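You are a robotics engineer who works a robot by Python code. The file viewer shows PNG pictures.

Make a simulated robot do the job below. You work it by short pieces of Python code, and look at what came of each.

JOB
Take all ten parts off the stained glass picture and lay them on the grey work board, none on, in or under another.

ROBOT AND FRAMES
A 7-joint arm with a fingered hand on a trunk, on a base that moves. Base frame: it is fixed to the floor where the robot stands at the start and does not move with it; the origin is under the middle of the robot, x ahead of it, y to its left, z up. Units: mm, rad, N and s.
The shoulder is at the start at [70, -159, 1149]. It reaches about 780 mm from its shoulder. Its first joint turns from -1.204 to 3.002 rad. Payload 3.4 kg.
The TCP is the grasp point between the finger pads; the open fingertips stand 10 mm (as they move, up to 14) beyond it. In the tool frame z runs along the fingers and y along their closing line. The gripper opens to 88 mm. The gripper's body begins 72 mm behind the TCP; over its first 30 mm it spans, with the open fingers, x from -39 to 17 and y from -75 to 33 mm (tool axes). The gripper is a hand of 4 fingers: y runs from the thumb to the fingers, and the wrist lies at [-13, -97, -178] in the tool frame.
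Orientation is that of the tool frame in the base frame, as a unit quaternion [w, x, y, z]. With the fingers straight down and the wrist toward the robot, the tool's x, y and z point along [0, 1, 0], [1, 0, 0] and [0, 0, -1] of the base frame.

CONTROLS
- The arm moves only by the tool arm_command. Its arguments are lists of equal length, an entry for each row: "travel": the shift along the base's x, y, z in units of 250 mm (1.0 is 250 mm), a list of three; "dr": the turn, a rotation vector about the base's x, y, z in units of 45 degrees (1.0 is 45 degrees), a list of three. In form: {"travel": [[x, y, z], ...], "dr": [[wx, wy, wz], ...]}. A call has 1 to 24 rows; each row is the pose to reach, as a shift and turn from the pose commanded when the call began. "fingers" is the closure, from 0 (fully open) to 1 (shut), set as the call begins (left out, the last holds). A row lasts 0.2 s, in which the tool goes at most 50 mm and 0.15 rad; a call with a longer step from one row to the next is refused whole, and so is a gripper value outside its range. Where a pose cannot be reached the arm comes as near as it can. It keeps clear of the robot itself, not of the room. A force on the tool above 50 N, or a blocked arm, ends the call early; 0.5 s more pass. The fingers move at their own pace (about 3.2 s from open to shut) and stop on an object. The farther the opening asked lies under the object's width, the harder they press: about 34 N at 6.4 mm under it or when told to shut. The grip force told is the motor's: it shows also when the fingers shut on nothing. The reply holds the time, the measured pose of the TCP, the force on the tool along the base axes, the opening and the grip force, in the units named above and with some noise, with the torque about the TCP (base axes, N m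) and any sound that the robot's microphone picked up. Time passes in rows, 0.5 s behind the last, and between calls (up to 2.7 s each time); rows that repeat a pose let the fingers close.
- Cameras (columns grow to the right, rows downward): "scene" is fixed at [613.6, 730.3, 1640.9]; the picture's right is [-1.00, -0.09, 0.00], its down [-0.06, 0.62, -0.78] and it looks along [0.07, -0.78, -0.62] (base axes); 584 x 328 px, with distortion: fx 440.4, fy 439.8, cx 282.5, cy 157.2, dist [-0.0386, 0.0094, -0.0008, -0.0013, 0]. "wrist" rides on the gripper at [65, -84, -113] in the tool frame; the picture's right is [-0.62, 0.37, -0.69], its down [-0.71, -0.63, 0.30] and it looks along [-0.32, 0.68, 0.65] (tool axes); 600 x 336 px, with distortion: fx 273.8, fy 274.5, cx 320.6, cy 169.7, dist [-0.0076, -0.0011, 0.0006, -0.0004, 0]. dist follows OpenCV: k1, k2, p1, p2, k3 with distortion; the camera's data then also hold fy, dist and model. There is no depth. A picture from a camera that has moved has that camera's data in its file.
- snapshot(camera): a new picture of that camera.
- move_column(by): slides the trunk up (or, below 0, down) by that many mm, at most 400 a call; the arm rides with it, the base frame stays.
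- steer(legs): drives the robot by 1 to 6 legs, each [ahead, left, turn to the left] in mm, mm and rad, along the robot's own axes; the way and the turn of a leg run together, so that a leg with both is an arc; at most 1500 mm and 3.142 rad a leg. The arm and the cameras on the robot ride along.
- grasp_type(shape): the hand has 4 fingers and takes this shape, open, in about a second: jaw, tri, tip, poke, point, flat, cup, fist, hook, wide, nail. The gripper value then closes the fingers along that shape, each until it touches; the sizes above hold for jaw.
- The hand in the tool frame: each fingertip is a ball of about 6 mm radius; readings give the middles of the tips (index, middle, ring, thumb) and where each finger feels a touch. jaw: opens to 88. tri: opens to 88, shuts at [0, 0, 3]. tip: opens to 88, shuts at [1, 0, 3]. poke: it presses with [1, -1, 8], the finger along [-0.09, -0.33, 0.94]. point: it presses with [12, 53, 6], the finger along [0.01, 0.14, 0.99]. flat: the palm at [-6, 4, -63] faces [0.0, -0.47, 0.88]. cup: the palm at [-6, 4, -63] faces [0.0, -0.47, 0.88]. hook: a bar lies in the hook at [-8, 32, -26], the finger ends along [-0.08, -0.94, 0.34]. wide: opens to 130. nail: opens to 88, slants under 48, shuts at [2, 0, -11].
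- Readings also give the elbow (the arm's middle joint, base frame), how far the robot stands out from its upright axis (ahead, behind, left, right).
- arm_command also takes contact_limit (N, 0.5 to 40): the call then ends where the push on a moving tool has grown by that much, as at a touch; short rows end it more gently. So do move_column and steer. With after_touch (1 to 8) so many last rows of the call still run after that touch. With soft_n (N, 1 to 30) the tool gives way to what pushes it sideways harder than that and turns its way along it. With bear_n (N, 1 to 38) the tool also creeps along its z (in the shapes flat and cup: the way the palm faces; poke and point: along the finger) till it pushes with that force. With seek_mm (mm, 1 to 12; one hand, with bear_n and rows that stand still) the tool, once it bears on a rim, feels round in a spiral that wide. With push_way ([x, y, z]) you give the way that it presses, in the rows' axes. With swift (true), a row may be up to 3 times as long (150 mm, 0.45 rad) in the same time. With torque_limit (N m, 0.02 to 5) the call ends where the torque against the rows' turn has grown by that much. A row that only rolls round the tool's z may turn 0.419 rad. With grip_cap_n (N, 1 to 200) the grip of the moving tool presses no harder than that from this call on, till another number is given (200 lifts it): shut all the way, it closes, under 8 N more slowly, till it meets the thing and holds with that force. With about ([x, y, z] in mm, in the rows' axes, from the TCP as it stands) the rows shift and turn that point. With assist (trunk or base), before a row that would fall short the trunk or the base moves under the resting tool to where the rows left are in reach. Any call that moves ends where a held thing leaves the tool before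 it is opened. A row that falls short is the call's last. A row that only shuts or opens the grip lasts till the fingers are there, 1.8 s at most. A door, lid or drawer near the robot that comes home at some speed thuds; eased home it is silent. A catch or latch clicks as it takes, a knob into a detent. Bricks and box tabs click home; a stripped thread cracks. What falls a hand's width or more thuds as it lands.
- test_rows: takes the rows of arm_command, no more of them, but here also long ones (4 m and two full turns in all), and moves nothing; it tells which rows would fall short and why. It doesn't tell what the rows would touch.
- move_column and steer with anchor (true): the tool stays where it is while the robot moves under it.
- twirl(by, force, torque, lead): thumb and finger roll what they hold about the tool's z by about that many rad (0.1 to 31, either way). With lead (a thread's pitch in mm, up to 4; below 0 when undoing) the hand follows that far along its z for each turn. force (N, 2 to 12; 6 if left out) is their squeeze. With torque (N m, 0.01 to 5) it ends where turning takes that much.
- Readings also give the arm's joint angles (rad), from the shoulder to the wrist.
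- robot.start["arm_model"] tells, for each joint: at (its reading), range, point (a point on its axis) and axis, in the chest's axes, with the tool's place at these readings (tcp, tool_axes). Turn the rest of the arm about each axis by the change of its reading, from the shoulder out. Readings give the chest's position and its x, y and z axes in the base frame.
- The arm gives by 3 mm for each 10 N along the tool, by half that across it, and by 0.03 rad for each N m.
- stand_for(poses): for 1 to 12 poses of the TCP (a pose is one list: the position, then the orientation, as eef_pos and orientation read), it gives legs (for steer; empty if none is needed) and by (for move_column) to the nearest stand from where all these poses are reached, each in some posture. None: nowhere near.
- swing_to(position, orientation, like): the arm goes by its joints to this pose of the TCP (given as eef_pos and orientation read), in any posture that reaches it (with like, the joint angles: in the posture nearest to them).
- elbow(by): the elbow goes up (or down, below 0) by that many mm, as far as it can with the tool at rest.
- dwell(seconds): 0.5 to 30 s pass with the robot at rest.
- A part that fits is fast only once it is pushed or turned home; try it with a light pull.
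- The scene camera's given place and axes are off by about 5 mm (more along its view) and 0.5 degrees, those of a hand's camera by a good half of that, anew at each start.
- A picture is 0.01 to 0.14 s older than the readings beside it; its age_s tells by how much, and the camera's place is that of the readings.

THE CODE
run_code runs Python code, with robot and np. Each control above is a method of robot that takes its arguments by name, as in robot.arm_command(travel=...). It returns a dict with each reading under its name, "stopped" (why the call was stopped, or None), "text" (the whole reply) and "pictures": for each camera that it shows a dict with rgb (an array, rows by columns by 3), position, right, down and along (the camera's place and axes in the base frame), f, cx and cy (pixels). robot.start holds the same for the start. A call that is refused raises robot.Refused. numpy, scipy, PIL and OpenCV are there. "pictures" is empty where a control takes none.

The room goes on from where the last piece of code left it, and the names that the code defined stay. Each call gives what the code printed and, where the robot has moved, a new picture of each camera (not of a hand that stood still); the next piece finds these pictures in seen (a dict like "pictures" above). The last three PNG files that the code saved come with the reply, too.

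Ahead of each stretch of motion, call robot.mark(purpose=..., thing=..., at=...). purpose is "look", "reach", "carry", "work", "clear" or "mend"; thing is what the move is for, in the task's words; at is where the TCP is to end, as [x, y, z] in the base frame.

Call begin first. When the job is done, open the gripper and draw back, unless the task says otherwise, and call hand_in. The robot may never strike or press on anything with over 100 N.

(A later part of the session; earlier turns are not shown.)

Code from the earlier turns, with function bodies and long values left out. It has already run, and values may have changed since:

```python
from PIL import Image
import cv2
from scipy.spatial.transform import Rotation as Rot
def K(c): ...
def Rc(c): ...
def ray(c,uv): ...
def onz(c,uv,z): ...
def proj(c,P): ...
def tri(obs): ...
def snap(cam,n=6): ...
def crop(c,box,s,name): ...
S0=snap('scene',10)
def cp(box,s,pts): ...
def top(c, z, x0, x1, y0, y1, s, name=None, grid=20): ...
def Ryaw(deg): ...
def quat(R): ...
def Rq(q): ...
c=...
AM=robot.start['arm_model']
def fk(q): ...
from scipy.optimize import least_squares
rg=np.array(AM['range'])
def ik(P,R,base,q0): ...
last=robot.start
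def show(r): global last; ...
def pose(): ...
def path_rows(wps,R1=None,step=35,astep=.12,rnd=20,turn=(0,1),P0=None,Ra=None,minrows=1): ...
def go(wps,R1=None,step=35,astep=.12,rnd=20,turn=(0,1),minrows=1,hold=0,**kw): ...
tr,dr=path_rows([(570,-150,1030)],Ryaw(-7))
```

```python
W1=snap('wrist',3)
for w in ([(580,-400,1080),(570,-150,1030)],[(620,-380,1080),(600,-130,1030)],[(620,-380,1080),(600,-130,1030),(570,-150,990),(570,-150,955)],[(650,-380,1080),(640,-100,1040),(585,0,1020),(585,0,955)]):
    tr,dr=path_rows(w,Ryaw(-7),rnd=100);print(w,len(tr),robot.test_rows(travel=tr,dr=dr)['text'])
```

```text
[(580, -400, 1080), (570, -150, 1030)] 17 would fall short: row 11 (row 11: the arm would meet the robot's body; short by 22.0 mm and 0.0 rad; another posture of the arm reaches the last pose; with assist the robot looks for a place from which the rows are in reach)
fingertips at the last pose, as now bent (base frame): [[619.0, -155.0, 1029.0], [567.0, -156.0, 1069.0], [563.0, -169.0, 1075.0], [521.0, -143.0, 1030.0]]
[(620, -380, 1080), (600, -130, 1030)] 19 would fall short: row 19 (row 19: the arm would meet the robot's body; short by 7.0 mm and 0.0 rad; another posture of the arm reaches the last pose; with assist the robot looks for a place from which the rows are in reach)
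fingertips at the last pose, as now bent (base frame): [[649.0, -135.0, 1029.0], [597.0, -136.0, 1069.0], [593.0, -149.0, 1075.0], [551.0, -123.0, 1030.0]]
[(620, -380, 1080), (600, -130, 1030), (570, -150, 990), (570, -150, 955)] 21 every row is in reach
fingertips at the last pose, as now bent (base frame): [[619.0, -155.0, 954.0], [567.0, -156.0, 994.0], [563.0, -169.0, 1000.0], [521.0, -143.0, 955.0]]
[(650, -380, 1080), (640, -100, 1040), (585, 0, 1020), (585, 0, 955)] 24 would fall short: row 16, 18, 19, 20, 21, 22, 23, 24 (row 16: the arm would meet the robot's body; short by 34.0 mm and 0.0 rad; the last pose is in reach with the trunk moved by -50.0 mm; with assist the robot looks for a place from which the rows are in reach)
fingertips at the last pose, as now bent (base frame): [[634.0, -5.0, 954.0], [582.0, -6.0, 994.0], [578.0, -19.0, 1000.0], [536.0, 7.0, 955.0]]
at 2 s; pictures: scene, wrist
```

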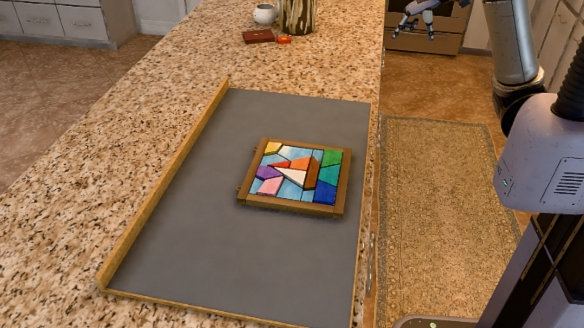

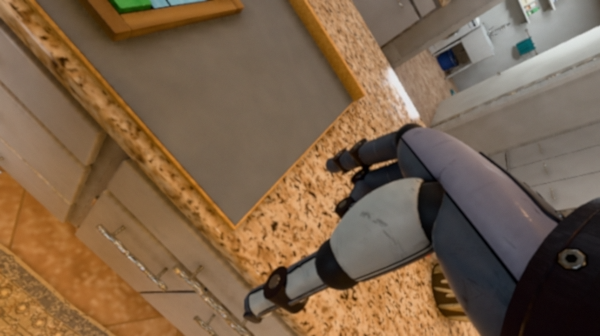

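```python
base=np.r_[last['chest position'],last['robot x, y, heading'][2]];print(base)
def ik2(P,R,q0,q2):
    Rb=Rot.from_euler('z',base[3]).as_matrix();Pl=Rb.T@(np.array(P)-np.array(base[:3]));Rl=Rb.T@R
    def f(q):
        p,r,_=fk(q);return np.r_[p-Pl,200*Rot.from_matrix(r@Rl.T).as_rotvec(),0.1*(q-q0),5*(q[1]-q2)]
    s=least_squares(f,np.clip(q0,rg[:,0]+.01,rg[:,1]-.01),bounds=(rg[:,0],rg[:,1]))
    return s.x,np.linalg.norm(s.fun[:6]),Rb@fk(s.x)[2][3]+base[:3]
q=np.array(last['joint angles']);p0=pose()[0]
for t in np.linspace(0,1,8):
    q,e,el=ik2(p0*(1-t)+t*np.array([570,-150,1030]),Ryaw(-7*t),q,-.1+t*.8);print(q.round(2),round(e,1),el.round())
qg=q
for p,a in c:
    q,e,el=ik2(p,Ryaw(a),qg,.7);print(p,a,q.round(2),round(e,1),el.round())
```

```text
[ 1.003e+02 -1.600e+00  1.149e+03  1.000e-03]
[ 2.66 -0.09 -1.56  1.96 -2.    1.44  1.31] 0.0 [ 300. -161. 1399.]
[ 2.97 -0.16 -1.22  2.11 -2.18  1.07  1.5 ] 0.0 [ 229. -140. 1424.]
[ 2.97 -0.26 -1.08  2.22 -2.08  0.96  1.55] 0.1 [ 232. -112. 1420.]
[ 2.97 -0.33 -0.91  2.3  -1.96  0.85  1.6 ] 0.1 [ 235.  -88. 1414.]
[ 2.97 -0.39 -0.72  2.34 -1.84  0.74  1.67] 0.2 [ 238.  -69. 1407.]
[ 2.97 -0.4  -0.51  2.34 -1.75  0.59  1.76] 0.9 [ 241.  -62. 1404.]
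[ 2.97 -0.32 -0.27  2.3  -1.75  0.36  1.89] 0.4 [ 244.  -79. 1409.]
[ 2.9  -0.11 -0.02  2.21 -2.83  0.06  3.  ] 0.2 [ 263. -128. 1413.]
(570, -150, 957) -7 [ 2.51  0.7   0.42  2.23 -2.07 -0.77  1.73] 0.0 [ 322. -329. 1313.]
(585, 0, 957) -7 [ 1.54  0.57  1.55  2.01 -2.25 -1.55  1.58] 0.0 [ 421. -287. 1142.]
(712, -25, 957) -14 [ 2.35 -0.4  -0.05  1.57 -2.41  0.13  3.  ] 32.3 [ 374.  -50. 1311.]
(722, -170, 957) -12 [ 2.3  -0.17 -0.19  1.52 -2.67  0.18  3.  ] 0.2 [ 395. -116. 1313.]
(575, -80, 957) 88 [ 2.38  0.39  0.27  1.73 -2.86  0.72  1.33] 0.0 [ 371. -257. 1321.]
(690, -105, 957) 98 [ 1.94  0.22  0.31  0.82 -2.86  1.29  1.27] 0.1 [ 436. -210. 1225.]
(660, -70, 957) 67 [ 2.24  0.31  0.33  1.47 -2.86  0.61  1.68] 0.1 [ 398. -235. 1296.]
(725, -70, 957) 55 [ 2.1   0.21  0.32  1.16 -2.86  0.64  1.91] 0.1 [ 422. -207. 1266.]
(560, -380, 937) -7 [ 2.76  0.67 -0.42  1.95 -2.86 -0.01  2.19] 0.0 [ 273. -342. 1336.]
(700, -380, 937) -7 [ 2.26  0.49 -0.16  1.32 -2.86  0.26  2.47] 0.0 [ 377. -295. 1283.]
(620, 150, 937) -7 [ 1.48  0.02  1.57  1.43 -2.31 -1.54  1.56] 0.1 [ 449. -135. 1123.]
(720, 130, 937) 60 [ 1.91 -0.25  0.36  0.79 -2.86  0.65  2.2 ] 0.1 [ 433.  -80. 1213.]
at 2 s; pictures: none, as the robot has not moved
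```

```python
def wfk(q):
    Rb=Rot.from_euler('z',base[3]).as_matrix();p,r,pts=fk(q);return Rb@p+base[:3],Rb@r,pts@Rb.T+base[:3]
qg,e,el=ik2((572,-152,1025),Ryaw(-7),np.array([2.51,.7,.42,2.23,-2.07,-.77,1.73]),.55);print(qg.round(2),e,el)
q0=np.array(last['joint angles'])
pp=np.array([wfk(q0+(qg-q0)*t)[0] for t in np.linspace(0,1,8)]);print(pp.round())
if pp[:,2].min()>1015 and e<1:
    robot.mark(purpose='reach',thing='green part',at=[572,-152,1025])
    show(robot.swing_to(position=[572,-152,1025],orientation=quat(Ryaw(-7)),like=qg.tolist()))
    W2=snap('wrist',6)
    crop(W2,(0,0,600,336),2,'a.png');top(W2,953,500,820,-230,90,3,'b.png')
```

```text
[ 2.79  0.55  0.31  2.21 -1.69 -0.63  1.5 ] 9.179759809119281e-05 [ 279.58900028 -297.22739769 1368.51954202]
[[ 374. -434. 1171.]
 [ 424. -436. 1103.]
 [ 471. -414. 1044.]
 [ 511. -373. 1000.]
 [ 543. -318.  975.]
 [ 565. -258.  972.]
 [ 575. -201.  989.]
 [ 572. -152. 1025.]]
at 2 s; pictures: none, as the robot has not moved
```

```python
T=(590,-150,1070)
qg,e,el=ik2(T,Ryaw(-7),qg,.7);print(qg.round(2),e,el)
pp=np.array([wfk(q0+(qg-q0)*t)[0] for t in np.linspace(0,1,8)]);print(pp.round())
if pp[:,2].min()>1005 and e<1:
    robot.mark(purpose='reach',thing='green part',at=list(T))
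    show(robot.swing_to(position=list(T),orientation=quat(Ryaw(-7)),like=qg.tolist()))
    W2=snap('wrist',6)
    crop(W2,(0,0,600,336),2,'a.png');top(W2,953,500,820,-230,90,3,'b.png')
```

```text
[ 2.75  0.7   0.51  2.09 -1.55 -0.85  1.27] 5.6936399229900676e-05 [ 279.61838189 -327.95380086 1345.75094811]
[[ 374. -434. 1171.]
 [ 434. -441. 1098.]
 [ 490. -419. 1035.]
 [ 538. -373.  992.]
 [ 575. -313.  974.]
 [ 598. -249.  983.]
 [ 603. -192. 1017.]
 [ 590. -150. 1070.]]
at 2 s; pictures: none, as the robot has not moved
```

```python
w=[(600,-390,1110),(625,-215,1070)]
tr,dr=path_rows(w,Ryaw(-7),rnd=100);t=robot.test_rows(travel=tr,dr=dr)['text'];print(t)
if t.startswith('every'):
    robot.mark(purpose='reach',thing='green part',at=list(w[-1]))
    go(w,Ryaw(-7),rnd=100,fingers=0.3)
    W2=snap('wrist',6)
    crop(W2,(0,0,600,336),2,'a.png');top(W2,953,500,820,-230,90,3,'b.png')
```

```text
every row is in reach
fingertips at the last pose, as now bent (base frame): [[674.0, -220.0, 1069.0], [622.0, -221.0, 1109.0], [618.0, -234.0, 1115.0], [576.0, -208.0, 1070.0]]
{'time_s': 7.4, 'stopped': None, 'eef_pos': [624.5, -213.5, 1070.5], 'wrist_force': [0.0, 0.0, -0.1], 'gripper_width': 61.3, 'grip_force': 0.1}
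    fingertips: [[0.2, 36.3, -2.7], [-7.6, -2.9, -38.4], [-21.4, -6.2, -45.5], [1.2, -38.2, -3.2]]
    joint angles: [2.728, -0.318, -0.412, 1.916, -2.019, 0.49, 2.227]
    joints allow a turn about the tool's z of: [0.0, -2.618]
at 7 s; pictures: scene, wrist, a.png, b.png
```

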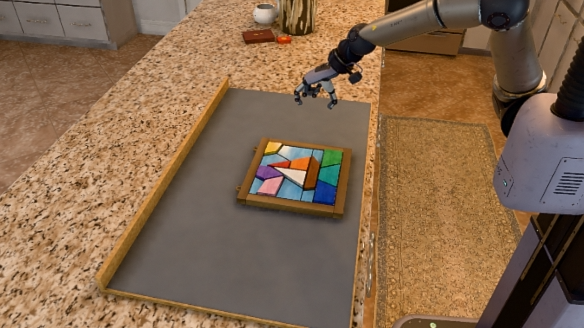

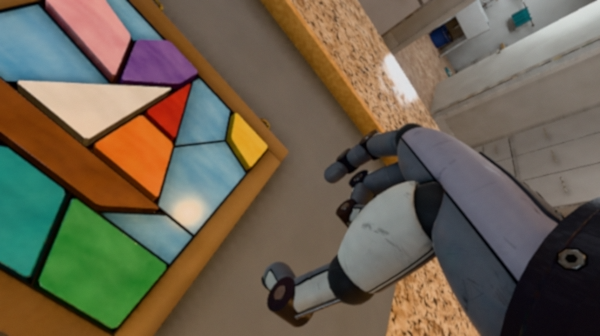

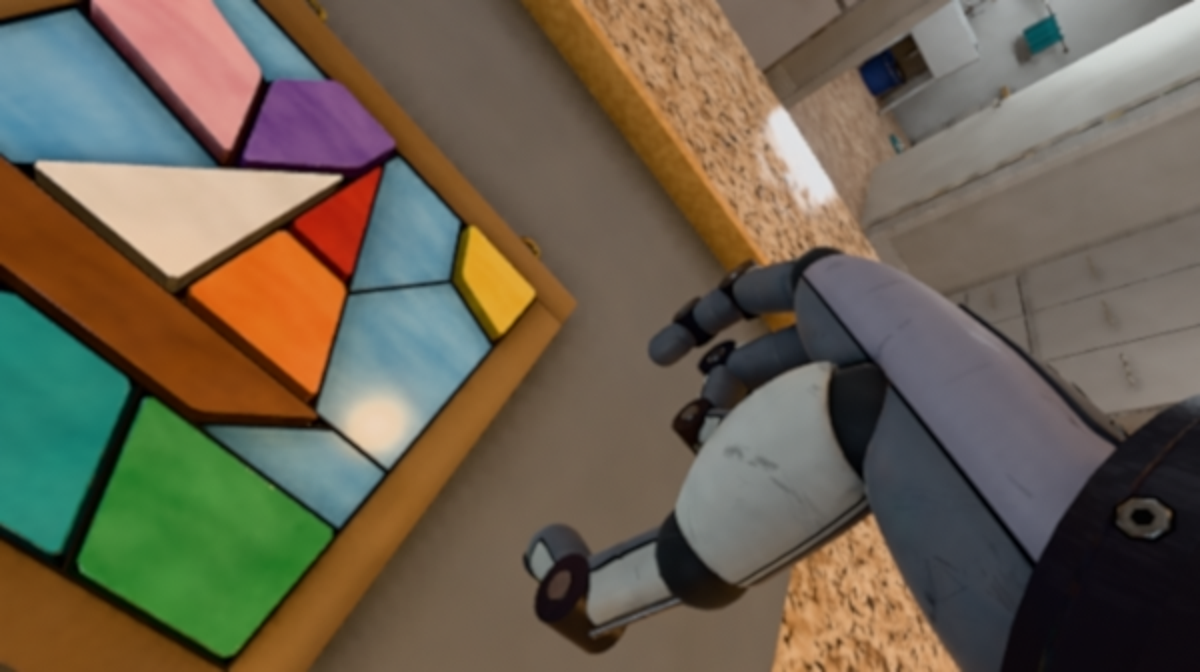

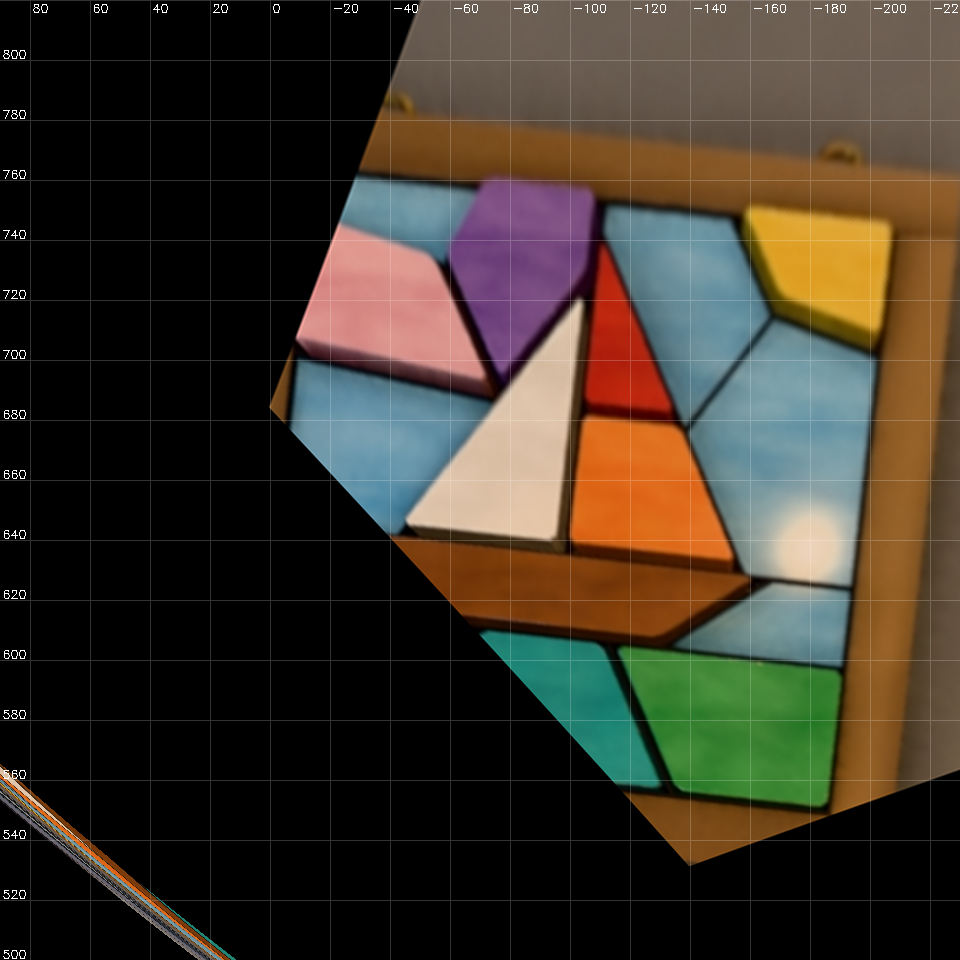

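```python
w=[(577,-159,1000)]
tr,dr=path_rows(w+[(577,-159,945),(577,-159,990),(540,-390,980),(540,-390,935)],Ryaw(-7),rnd=5);t=robot.test_rows(travel=tr,dr=dr)['text'];print(t)
if t.startswith('every'):
    robot.mark(purpose='reach',thing='green part',at=list(w[-1]))
    go(w,Ryaw(-7),fingers=0.36)
    W3=snap('wrist',6)
    crop(W3,(0,0,600,336),2,'a.png');top(W3,953,500,820,-230,90,3,'b.png')
```

```text
every row is in reach
fingertips at the last pose, as now bent (base frame): [[578.0, -394.0, 939.0], [537.0, -398.0, 975.0], [532.0, -410.0, 982.0], [503.0, -385.0, 940.0]]
{'time_s': 8.9, 'stopped': None, 'eef_pos': [577.3, -157.4, 1000.4], 'wrist_force': [0.6, 0.9, -0.1], 'gripper_width': 56.3, 'grip_force': 0.0}
    fingertips: [[-0.4, 33.5, -6.6], [-8.5, -3.3, -40.1], [-21.4, -6.2, -45.5], [0.4, -35.2, -6.0]]
    joint angles: [2.803, 0.065, 0.035, 2.199, -1.847, -0.145, 1.913]
    joints allow a turn about the tool's z of: [3.316, -3.491]
at 9 s; pictures: scene, wrist, a.png, b.png
```

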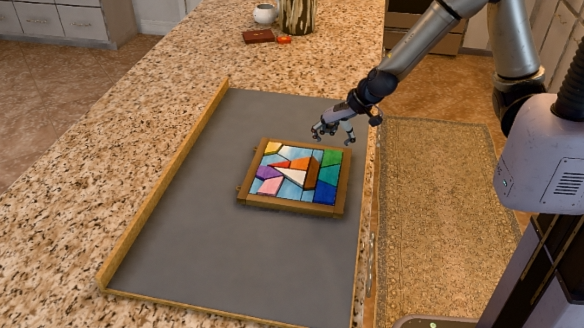

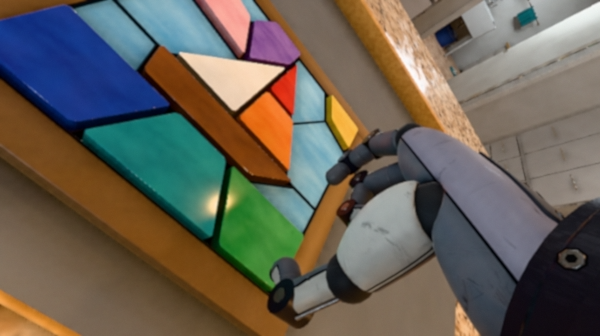

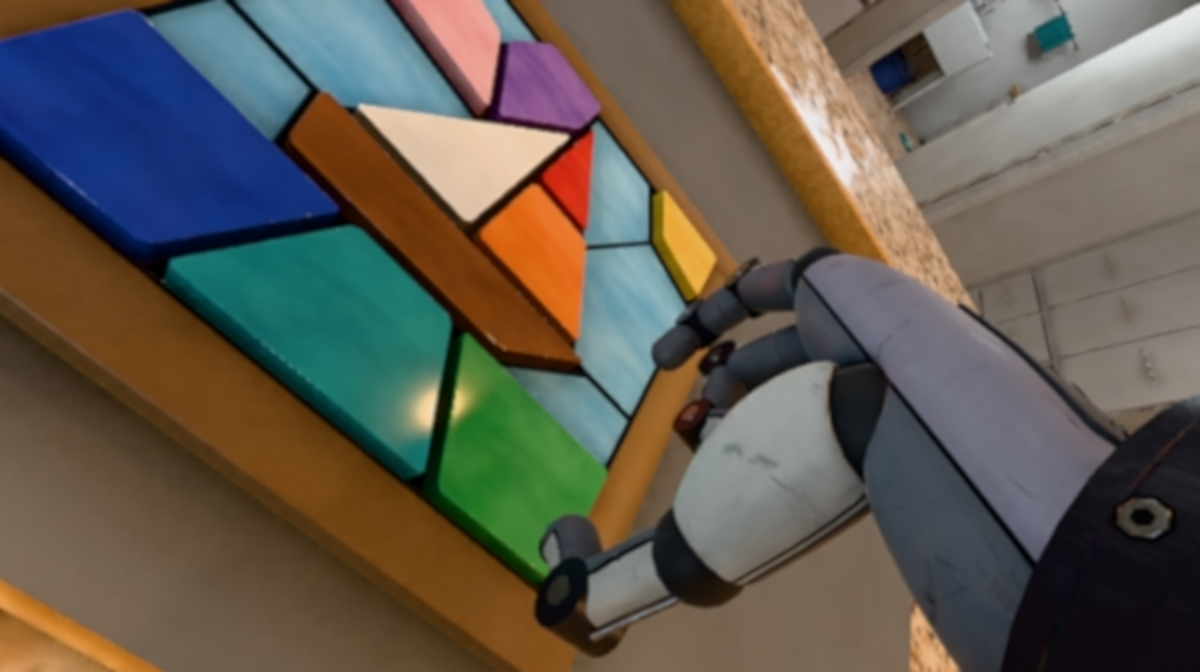

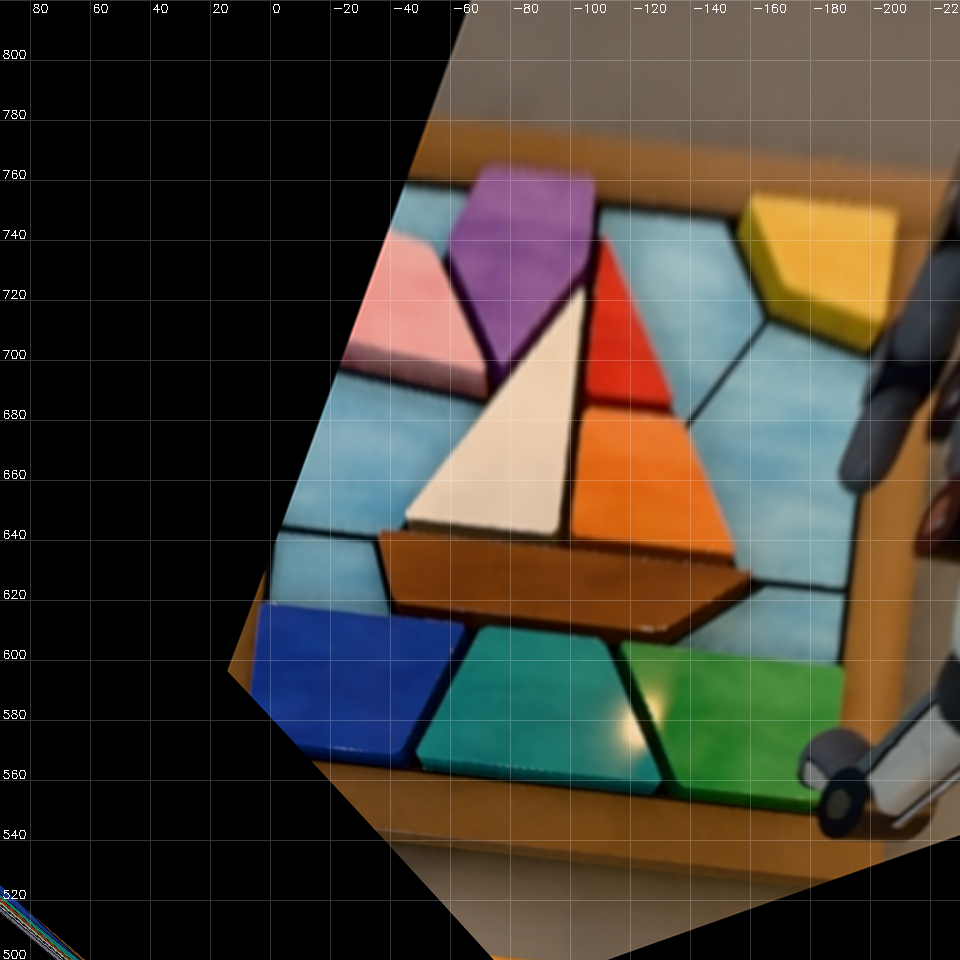

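```python
def h(p): return cp((0,0),2,p)
pairs={'lead1':((388,470),(629,416)),'lead2':((452,281),(651,243)),'whiteL':((36,162),(358,105)),'whiteC':((174,278),(469,222)),'whiteA':((343,176),(570,135)),'orangeR':((314,397),(577,342)),'greenTL':((146,397),(465,334)),'yelTL':((472,225),(664,190)),'purTL':((341,82),(553,43))}
for k,(a,b) in pairs.items(): print(k,*tri([(W2,h(a)),(W3,h(b))]))
p,R=pose();tips=np.array(last['fingertips'])@R.T+p;print(tips,proj(W3,tips))
print(Rot.from_matrix(R@Ryaw(-7).T).as_rotvec())
im=np.array(Image.fromarray(W3['rgb']).crop((240,130,420,336)).resize((900,1030),Image.BICUBIC))
for t,uv in zip(tips,proj(W3,tips)):
    rr=6/np.linalg.norm(t-W3['position'])*274*5
    cv2.circle(im,tuple(((uv-[240,130]+.5)*5).astype(int).tolist()),int(rr),(255,255,0),1)
Image.fromarray(im).save('a.png')
a=top(W2,961,530,780,-220,30,4,'b.png',10);b=top(W3,961,530,780,-220,30,4,'c.png',10)
```

```text
lead1 [ 626.33851395 -194.12131685  949.18915136] [array([-0.14, -0.84]), array([0.18, 0.81])]
lead2 [ 717.70808011 -168.44022333  949.86762358] [array([-0.08, -0.3 ]), array([0.05, 0.29])]
whiteL [645.42230999 -46.12574794 955.89941656] [array([-0.38, -0.6 ]), array([0.22, 0.61])]
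whiteC [638.9465041  -95.32060648 957.6197108 ] [array([-0.2, -0.5]), array([0.13, 0.49])]
whiteA [ 717.53426699 -104.07816754  957.82342989] [array([-0.21, -0.6 ]), array([0.12, 0.6 ])]
orangeR [ 631.97157216 -154.12460155  956.17385029] [array([-0.14, -0.63]), array([0.13, 0.61])]
greenTL [ 602.88107275 -116.52633809  956.85891972] [array([-0.01, -0.03]), array([0.01, 0.03])]
yelTL [ 746.91028546 -158.24616803  957.47678647] [array([-0.07, -0.26]), array([0.04, 0.25])]
purTL [760.32516468 -72.5701168  955.27846308] [array([-0.56, -1.43]), array([0.31, 1.43])]
[[ 610.49980175 -161.96624065 1006.94924501]
 [ 573.02319412 -165.48458548 1040.49362055]
 [ 568.55106016 -177.93277208 1045.88088964]
 [ 542.43002493 -152.64156903 1006.45327791]] [[335.00941316 179.57501073]
 [372.07419821 224.01024372]
 [396.03481963 245.33807124]
 [282.17772416 278.65028849]]
[ 0.00149735  0.00132475 -0.00231184]
at 9 s; pictures: a.png, b.png, c.png
```

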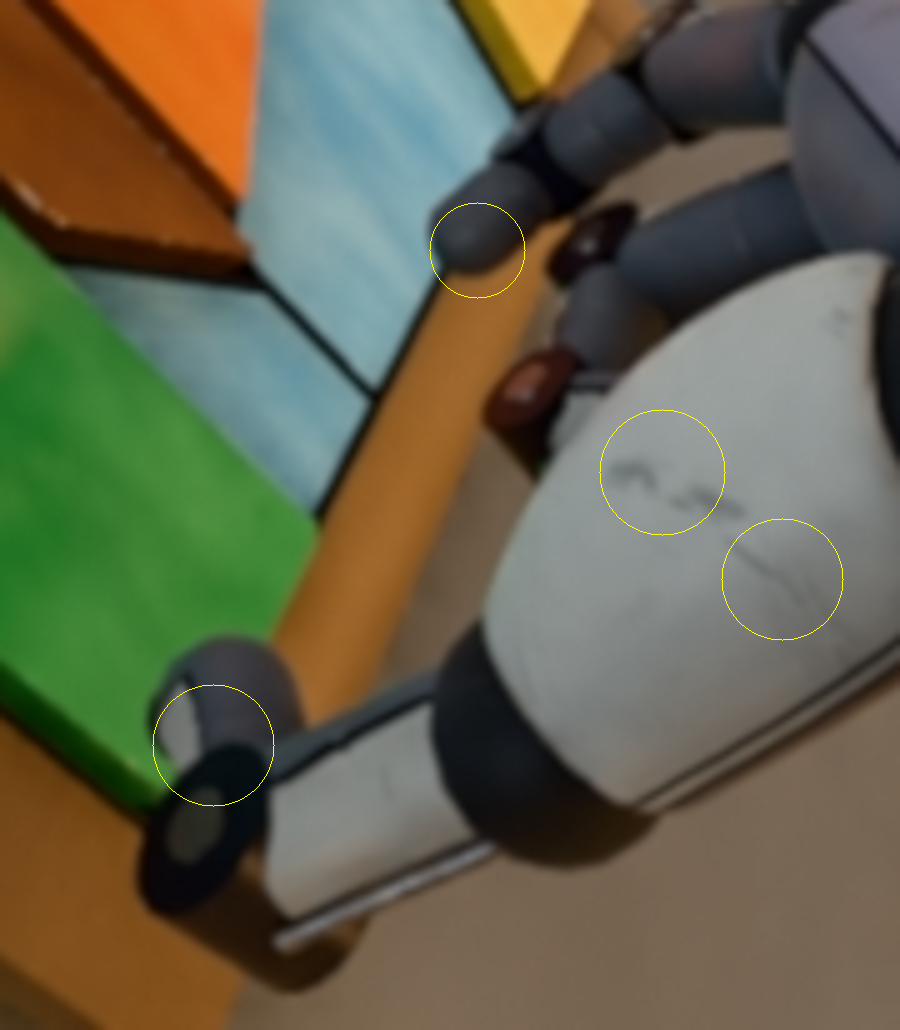

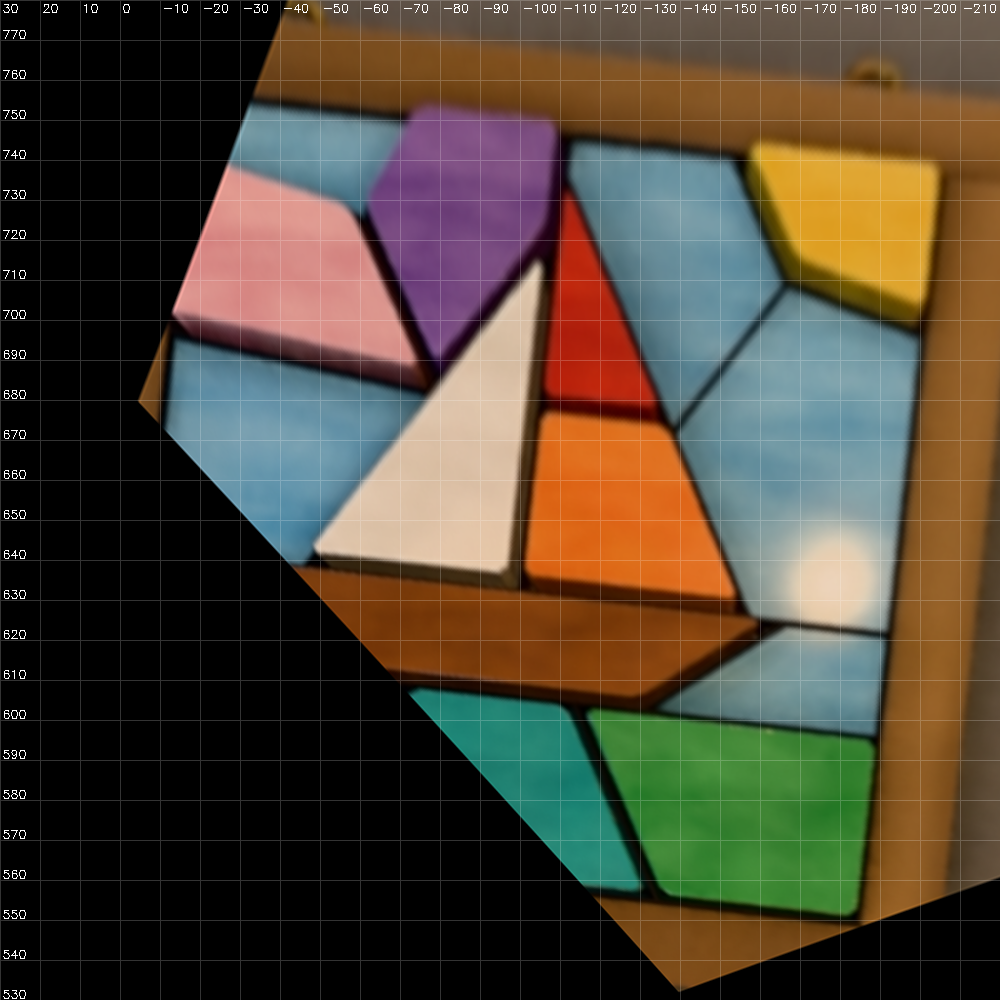

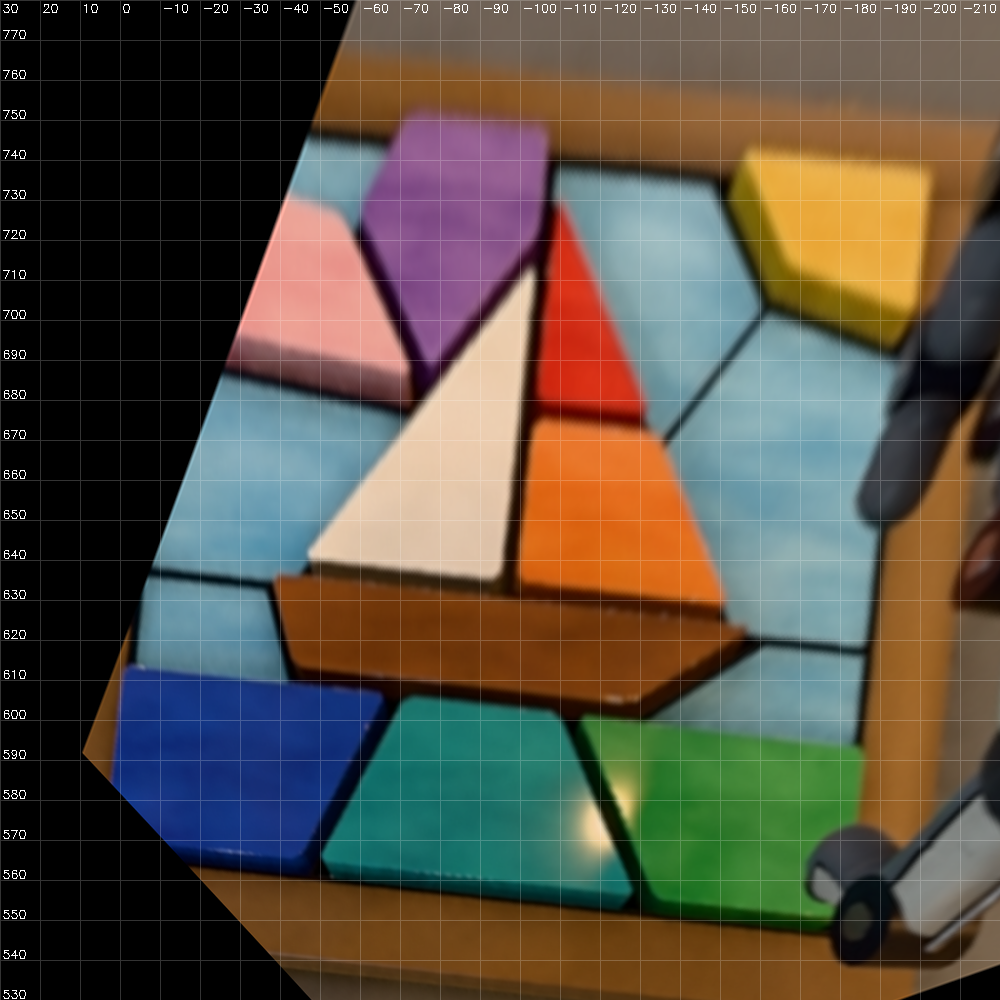

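```python
robot.mark(purpose='reach',thing='green part',at=[577,-159,949])
go([(577,-159,964)],Ryaw(-7),step=20)
W4=snap('wrist',3)
go([(577,-159,945)],Ryaw(-7),step=3.5,contact_limit=2.5)
W5=snap('wrist',3)
crop(W4,(150,60,450,336),3,'a.png');crop(W5,(150,60,450,336),3,'b.png')
```

```text
{'time_s': 10.0, 'stopped': None, 'eef_pos': [578.0, -160.8, 965.4], 'wrist_force': [-0.2, 0.0, 0.9], 'gripper_width': 56.3, 'grip_force': 0.1}
    fingertips: [[-0.4, 33.5, -6.6], [-8.5, -3.3, -40.1], [-21.4, -6.2, -45.5], [0.4, -35.2, -6.0]]
    joint angles: [2.674, 0.298, 0.133, 2.208, -2.126, -0.377, 2.035]
    joints allow a turn about the tool's z of: [3.316, -3.491]
{'time_s': 12.0, 'stopped': "stopped in row 7: the force on the tool changed by as much as was asked; the commanded pose now lies on the row's line, as far along as the tool got", 'eef_pos': [578.2, -159.9, 952.8], 'wrist_force': [0.1, -1.2, 0.0], 'gripper_width': 56.3, 'grip_force': 0.0}
    fingertips: [[-0.4, 33.5, -6.6], [-8.5, -3.3, -40.1], [-21.4, -6.2, -45.5], [0.4, -35.2, -6.0]]
    touch: [-, -, -, [-4.1, -32.5, 0.4]]
    joint angles: [2.621, 0.325, 0.159, 2.203, -2.164, -0.426, 2.061]
    joints allow a turn about the tool's z of: [3.316, -3.491]
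    stopped in row 7: the force on the tool changed by as much as was asked; the commanded pose now lies on the row's line, as far along as the tool got
at 12 s; pictures: scene, wrist, a.png, b.png
```

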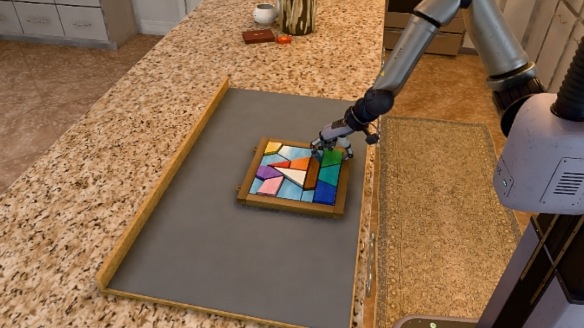

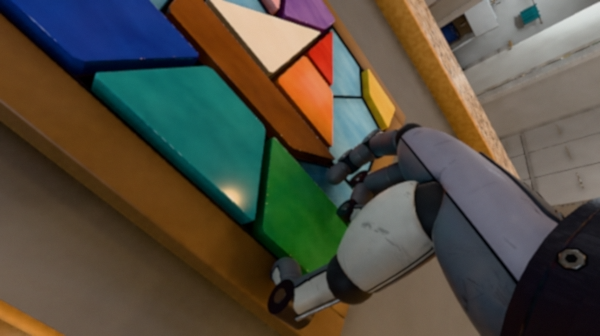

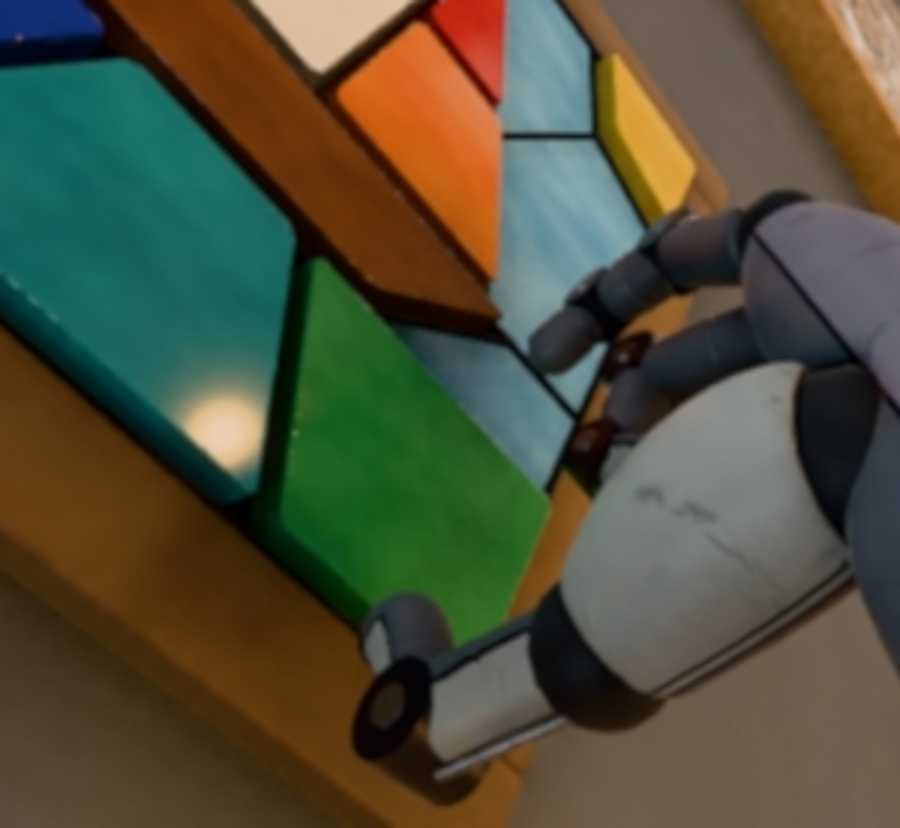

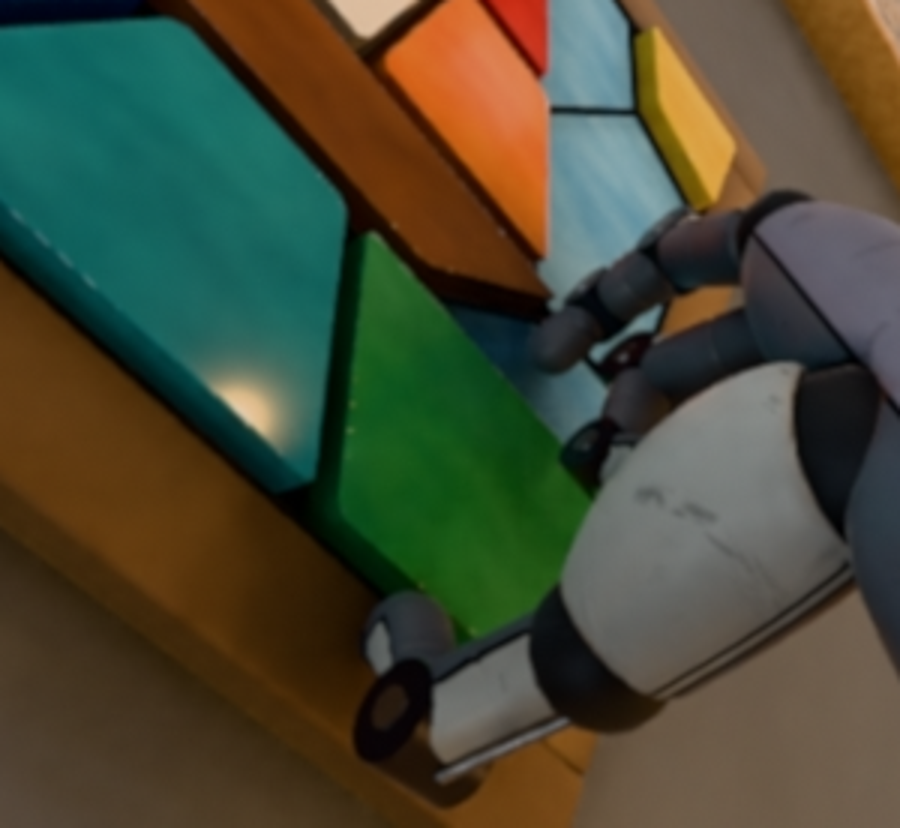

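```python
def still(n,**kw): return show(robot.arm_command(travel=[[0,0,0]]*n,dr=[[0,0,0]]*n,**kw))
def rel(rows,**kw): return show(robot.arm_command(travel=(np.array(rows,float)/250).tolist(),dr=[[0,0,0]]*len(rows),**kw))
rel([(-2,.2,0)]*5,fingers=0.45,bear_n=2.5,grip_cap_n=8)
W6=snap('wrist',3)
crop(W6,(150,60,450,336),3,'a.png')
```

```text
{'time_s': 13.3, 'stopped': None, 'eef_pos': [574.5, -159.2, 949.6], 'wrist_force': [0.2, 0.3, 0.5], 'gripper_width': 48.5, 'grip_force': 0.1}
    mean force: [-0.01, -0.19, -0.43]
    fingertips: [[-0.5, 29.6, -10.6], [-7.1, -2.9, -39.0], [-21.4, -6.2, -45.5], [-0.1, -31.0, -10.8]]
    joint angles: [2.62, 0.337, 0.162, 2.211, -2.178, -0.44, 2.07]
    joints allow a turn about the tool's z of: [3.316, -3.491]
at 13 s; pictures: scene, wrist, a.png
```

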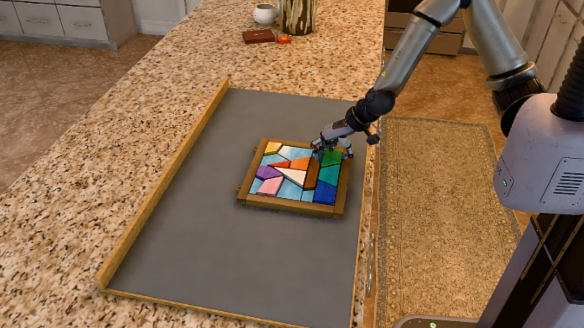

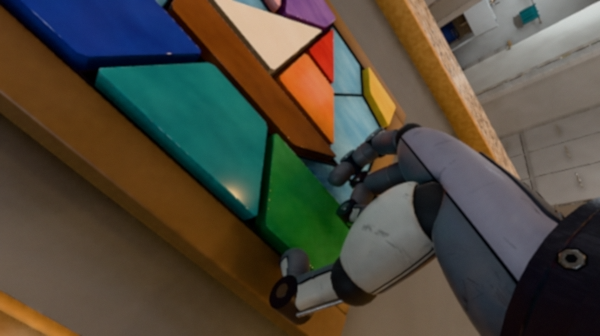

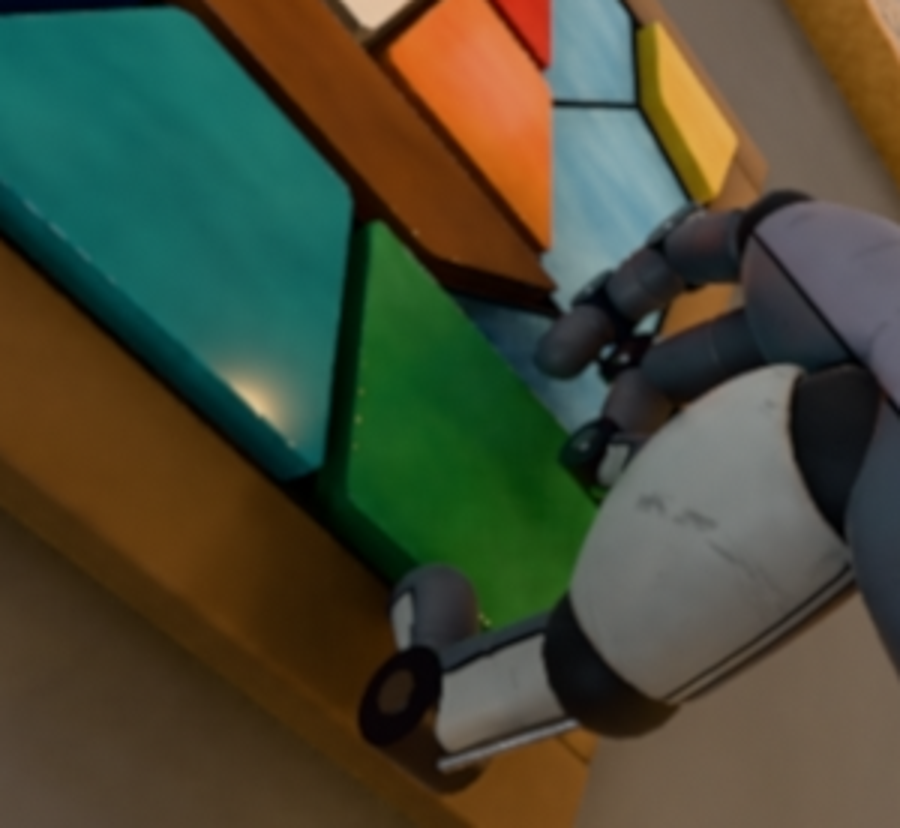

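```python
rel([(0,0,-1.5)]*3,bear_n=3)
still(4,fingers=1,grip_cap_n=8,bear_n=2)
W6=snap('wrist',3)
crop(W6,(150,60,450,336),3,'a.png')
```

```text
{'time_s': 14.2, 'stopped': None, 'eef_pos': [576.0, -160.3, 946.8], 'wrist_force': [0.9, 0.0, 5.1], 'gripper_width': 48.5, 'grip_force': 0.1}
    mean force: [0.63, 0.1, 1.97]
    fingertips: [[-0.5, 29.6, -10.6], [-7.1, -2.9, -39.0], [-21.4, -6.2, -45.5], [-0.1, -31.0, -10.8]]
    touch: [-, -, -, [-2.8, -27.1, -3.6]]
    joint angles: [2.604, 0.347, 0.168, 2.208, -2.196, -0.45, 2.077]
    joints allow a turn about the tool's z of: [3.316, -3.491]
{'time_s': 15.8, 'stopped': None, 'eef_pos': [575.5, -160.1, 947.0], 'wrist_force': [-0.7, -0.6, 2.6], 'gripper_width': 39.8, 'grip_force': 7.4}
    mean force: [-0.78, -0.23, 1.83]
    fingertips: [[1.0, 25.6, -9.8], [-7.1, -3.5, -46.9], [-21.0, -5.5, -52.7], [0.9, -28.4, -11.3]]
    touch: [[0.3, 22.1, -9.1], -, -, [0.4, -23.6, -8.5]]
    joint angles: [2.606, 0.349, 0.169, 2.211, -2.196, -0.454, 2.077]
    joints allow a turn about the tool's z of: [3.316, -3.491]
at 16 s; pictures: scene, wrist, a.png
```

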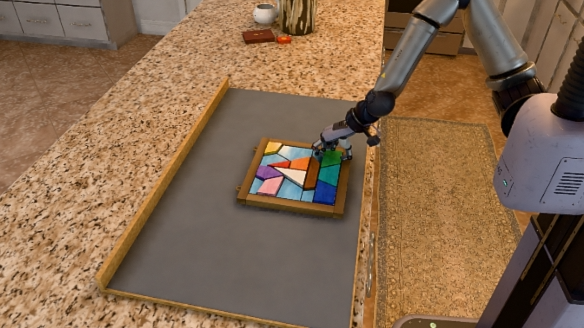

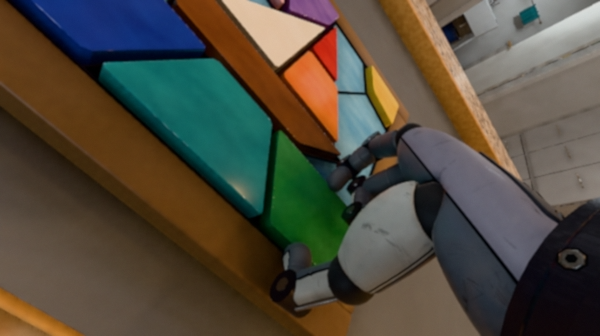

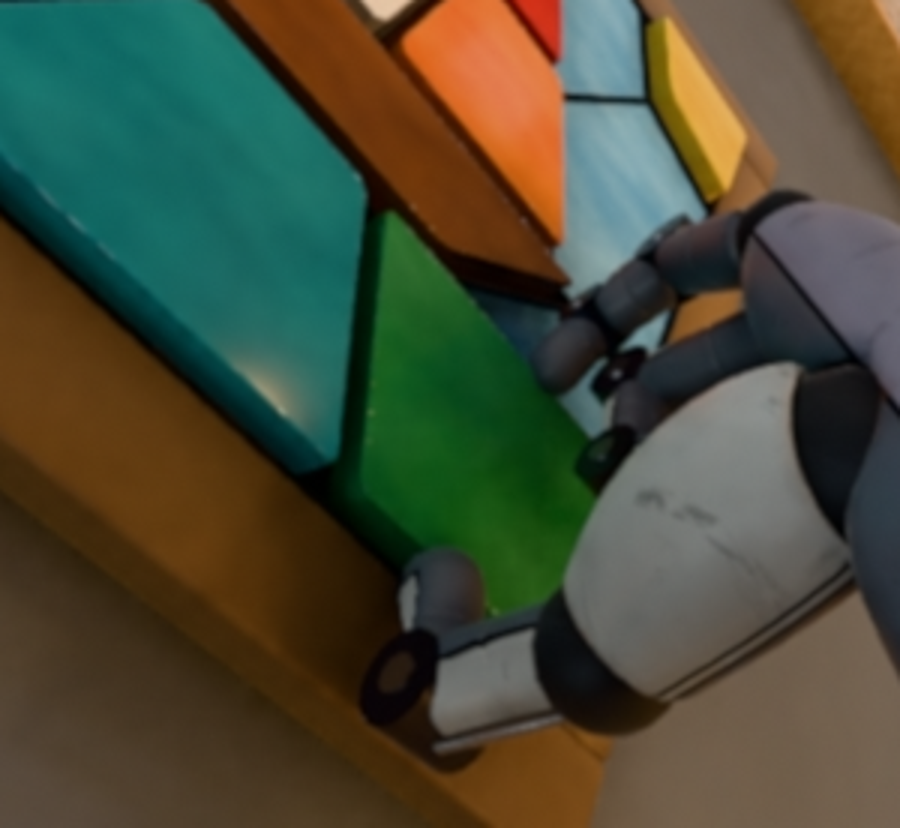

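```python
robot.mark(purpose='carry',thing='green part',at=[545,-390,935])
rel([(0,0,z) for z in (4,10,18,26,35)])
W7=snap('wrist',3);S=snap('scene',3)
crop(W7,(150,60,450,336),3,'a.png');crop(S,(260,90,400,200),7,'b.png')
```

```text
{'time_s': 18.1, 'stopped': None, 'eef_pos': [575.0, -158.7, 979.8], 'wrist_force': [-0.4, -0.2, -1.3], 'gripper_width': 38.4, 'grip_force': 8.4}
    fingertips: [[1.0, 25.6, -9.8], [-7.3, -2.0, -48.5], [-20.3, -4.3, -55.0], [0.9, -28.4, -11.3]]
    touch: [[-3.6, 22.0, -5.2], -, -, [-0.2, -24.6, -7.2]]
    joint angles: [2.733, 0.241, 0.119, 2.215, -1.99, -0.328, 1.953]
    joints allow a turn about the tool's z of: [3.316, -3.491]
at 18 s; pictures: scene, wrist, a.png, b.png
```

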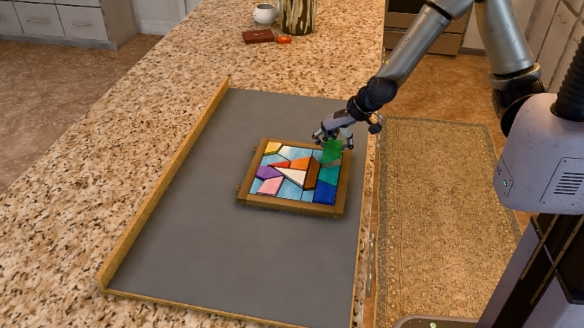

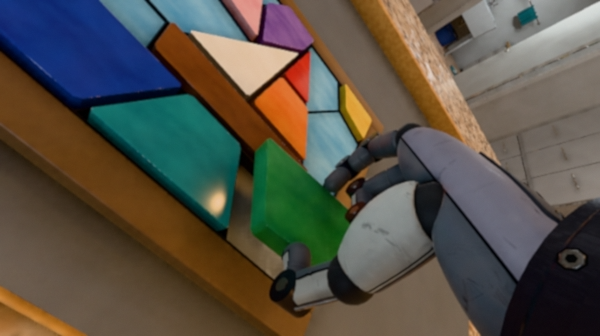

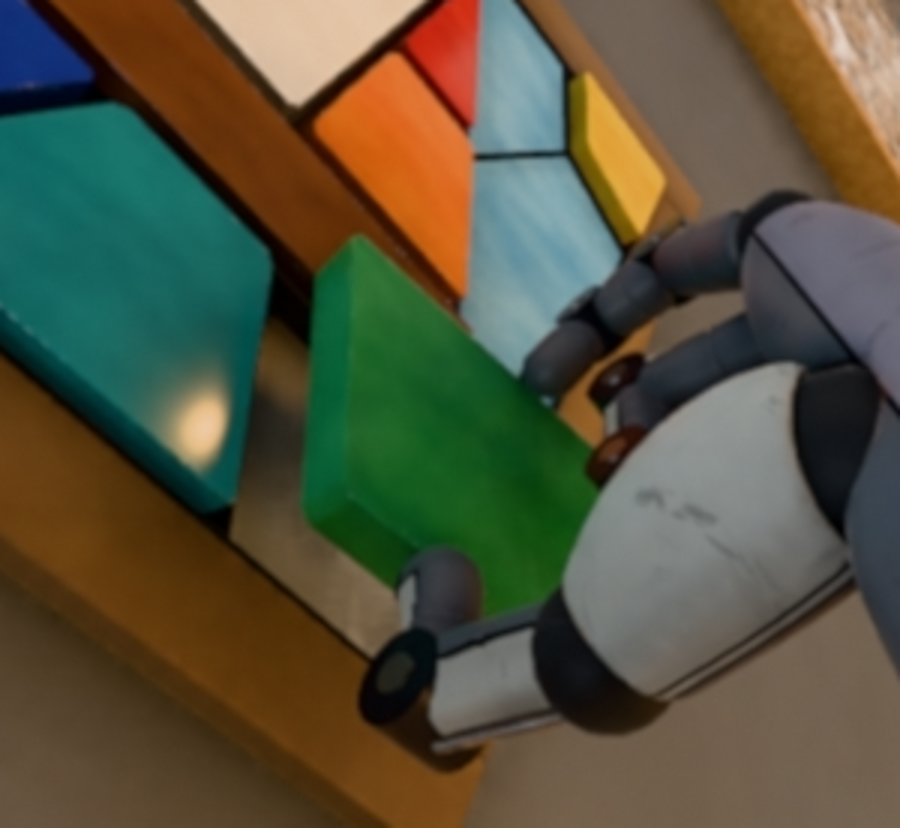

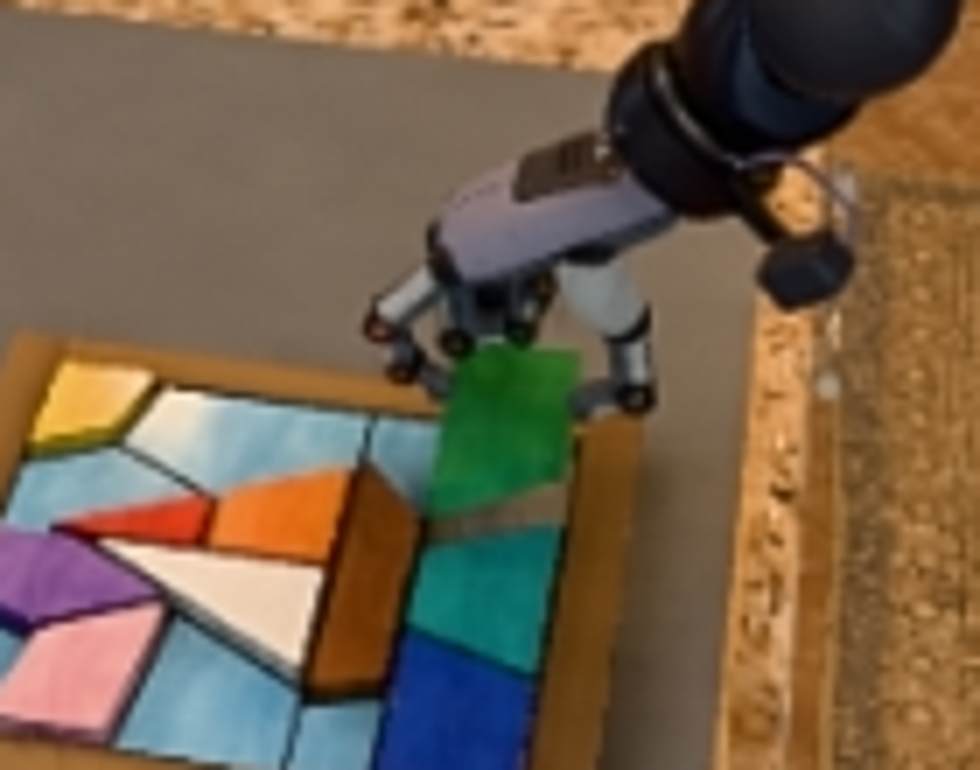

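```python
def ok(w,R,**kw):
    tr,dr=path_rows(w,R,**kw);t=robot.test_rows(travel=tr,dr=dr)['text']
    if not t.startswith('every'): print(t)
    return t.startswith('every')
w=[(565,-260,985),(540,-395,975),(540,-395,946)]
if ok(w,Ryaw(-7),rnd=25):
    go(w,Ryaw(-7),rnd=25,step=30)
    W8=snap('wrist',3)
    go([(540,-395,924)],Ryaw(-7),step=4,contact_limit=3)
    W9=snap('wrist',3)
    crop(W8,(150,60,450,336),3,'a.png');crop(W9,(150,60,450,336),3,'b.png')
```

```text
{'time_s': 21.0, 'stopped': None, 'eef_pos': [541.4, -394.8, 947.0], 'wrist_force': [0.5, 0.0, -0.3], 'gripper_width': 38.4, 'grip_force': 8.1}
    fingertips: [[1.7, 25.4, -9.8], [-7.3, -2.0, -48.5], [-20.5, -3.1, -55.1], [0.1, -27.0, -11.5]]
    touch: [[-1.8, 22.3, -4.6], -, -, [-2.9, -23.4, -4.2]]
    joint angles: [2.841, 0.656, -0.511, 1.981, -2.201, 0.035, 1.496]
    joints allow a turn about the tool's z of: [3.84, -5.411]
{'time_s': 22.2, 'stopped': "stopped in row 4: the force on the tool changed by as much as was asked; the commanded pose now lies on the row's line, as far along as the tool got", 'eef_pos': [540.7, -395.7, 941.7], 'wrist_force': [-0.4, -0.3, 0.0], 'gripper_width': 39.2, 'grip_force': 7.7}
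    fingertips: [[1.7, 25.4, -9.8], [-7.3, -2.0, -48.5], [-20.5, -3.1, -55.1], [0.1, -27.0, -11.5]]
    touch: [[-1.4, 22.0, -4.7], -, -, [-2.5, -22.6, -3.4]]
    joint angles: [2.847, 0.677, -0.51, 1.983, -2.201, 0.021, 1.48]
    joints allow a turn about the tool's z of: [3.84, -5.411]
    stopped in row 4: the force on the tool changed by as much as was asked; the commanded pose now lies on the row's line, as far along as the tool got
at 22 s; pictures: scene, wrist, a.png, b.png
```

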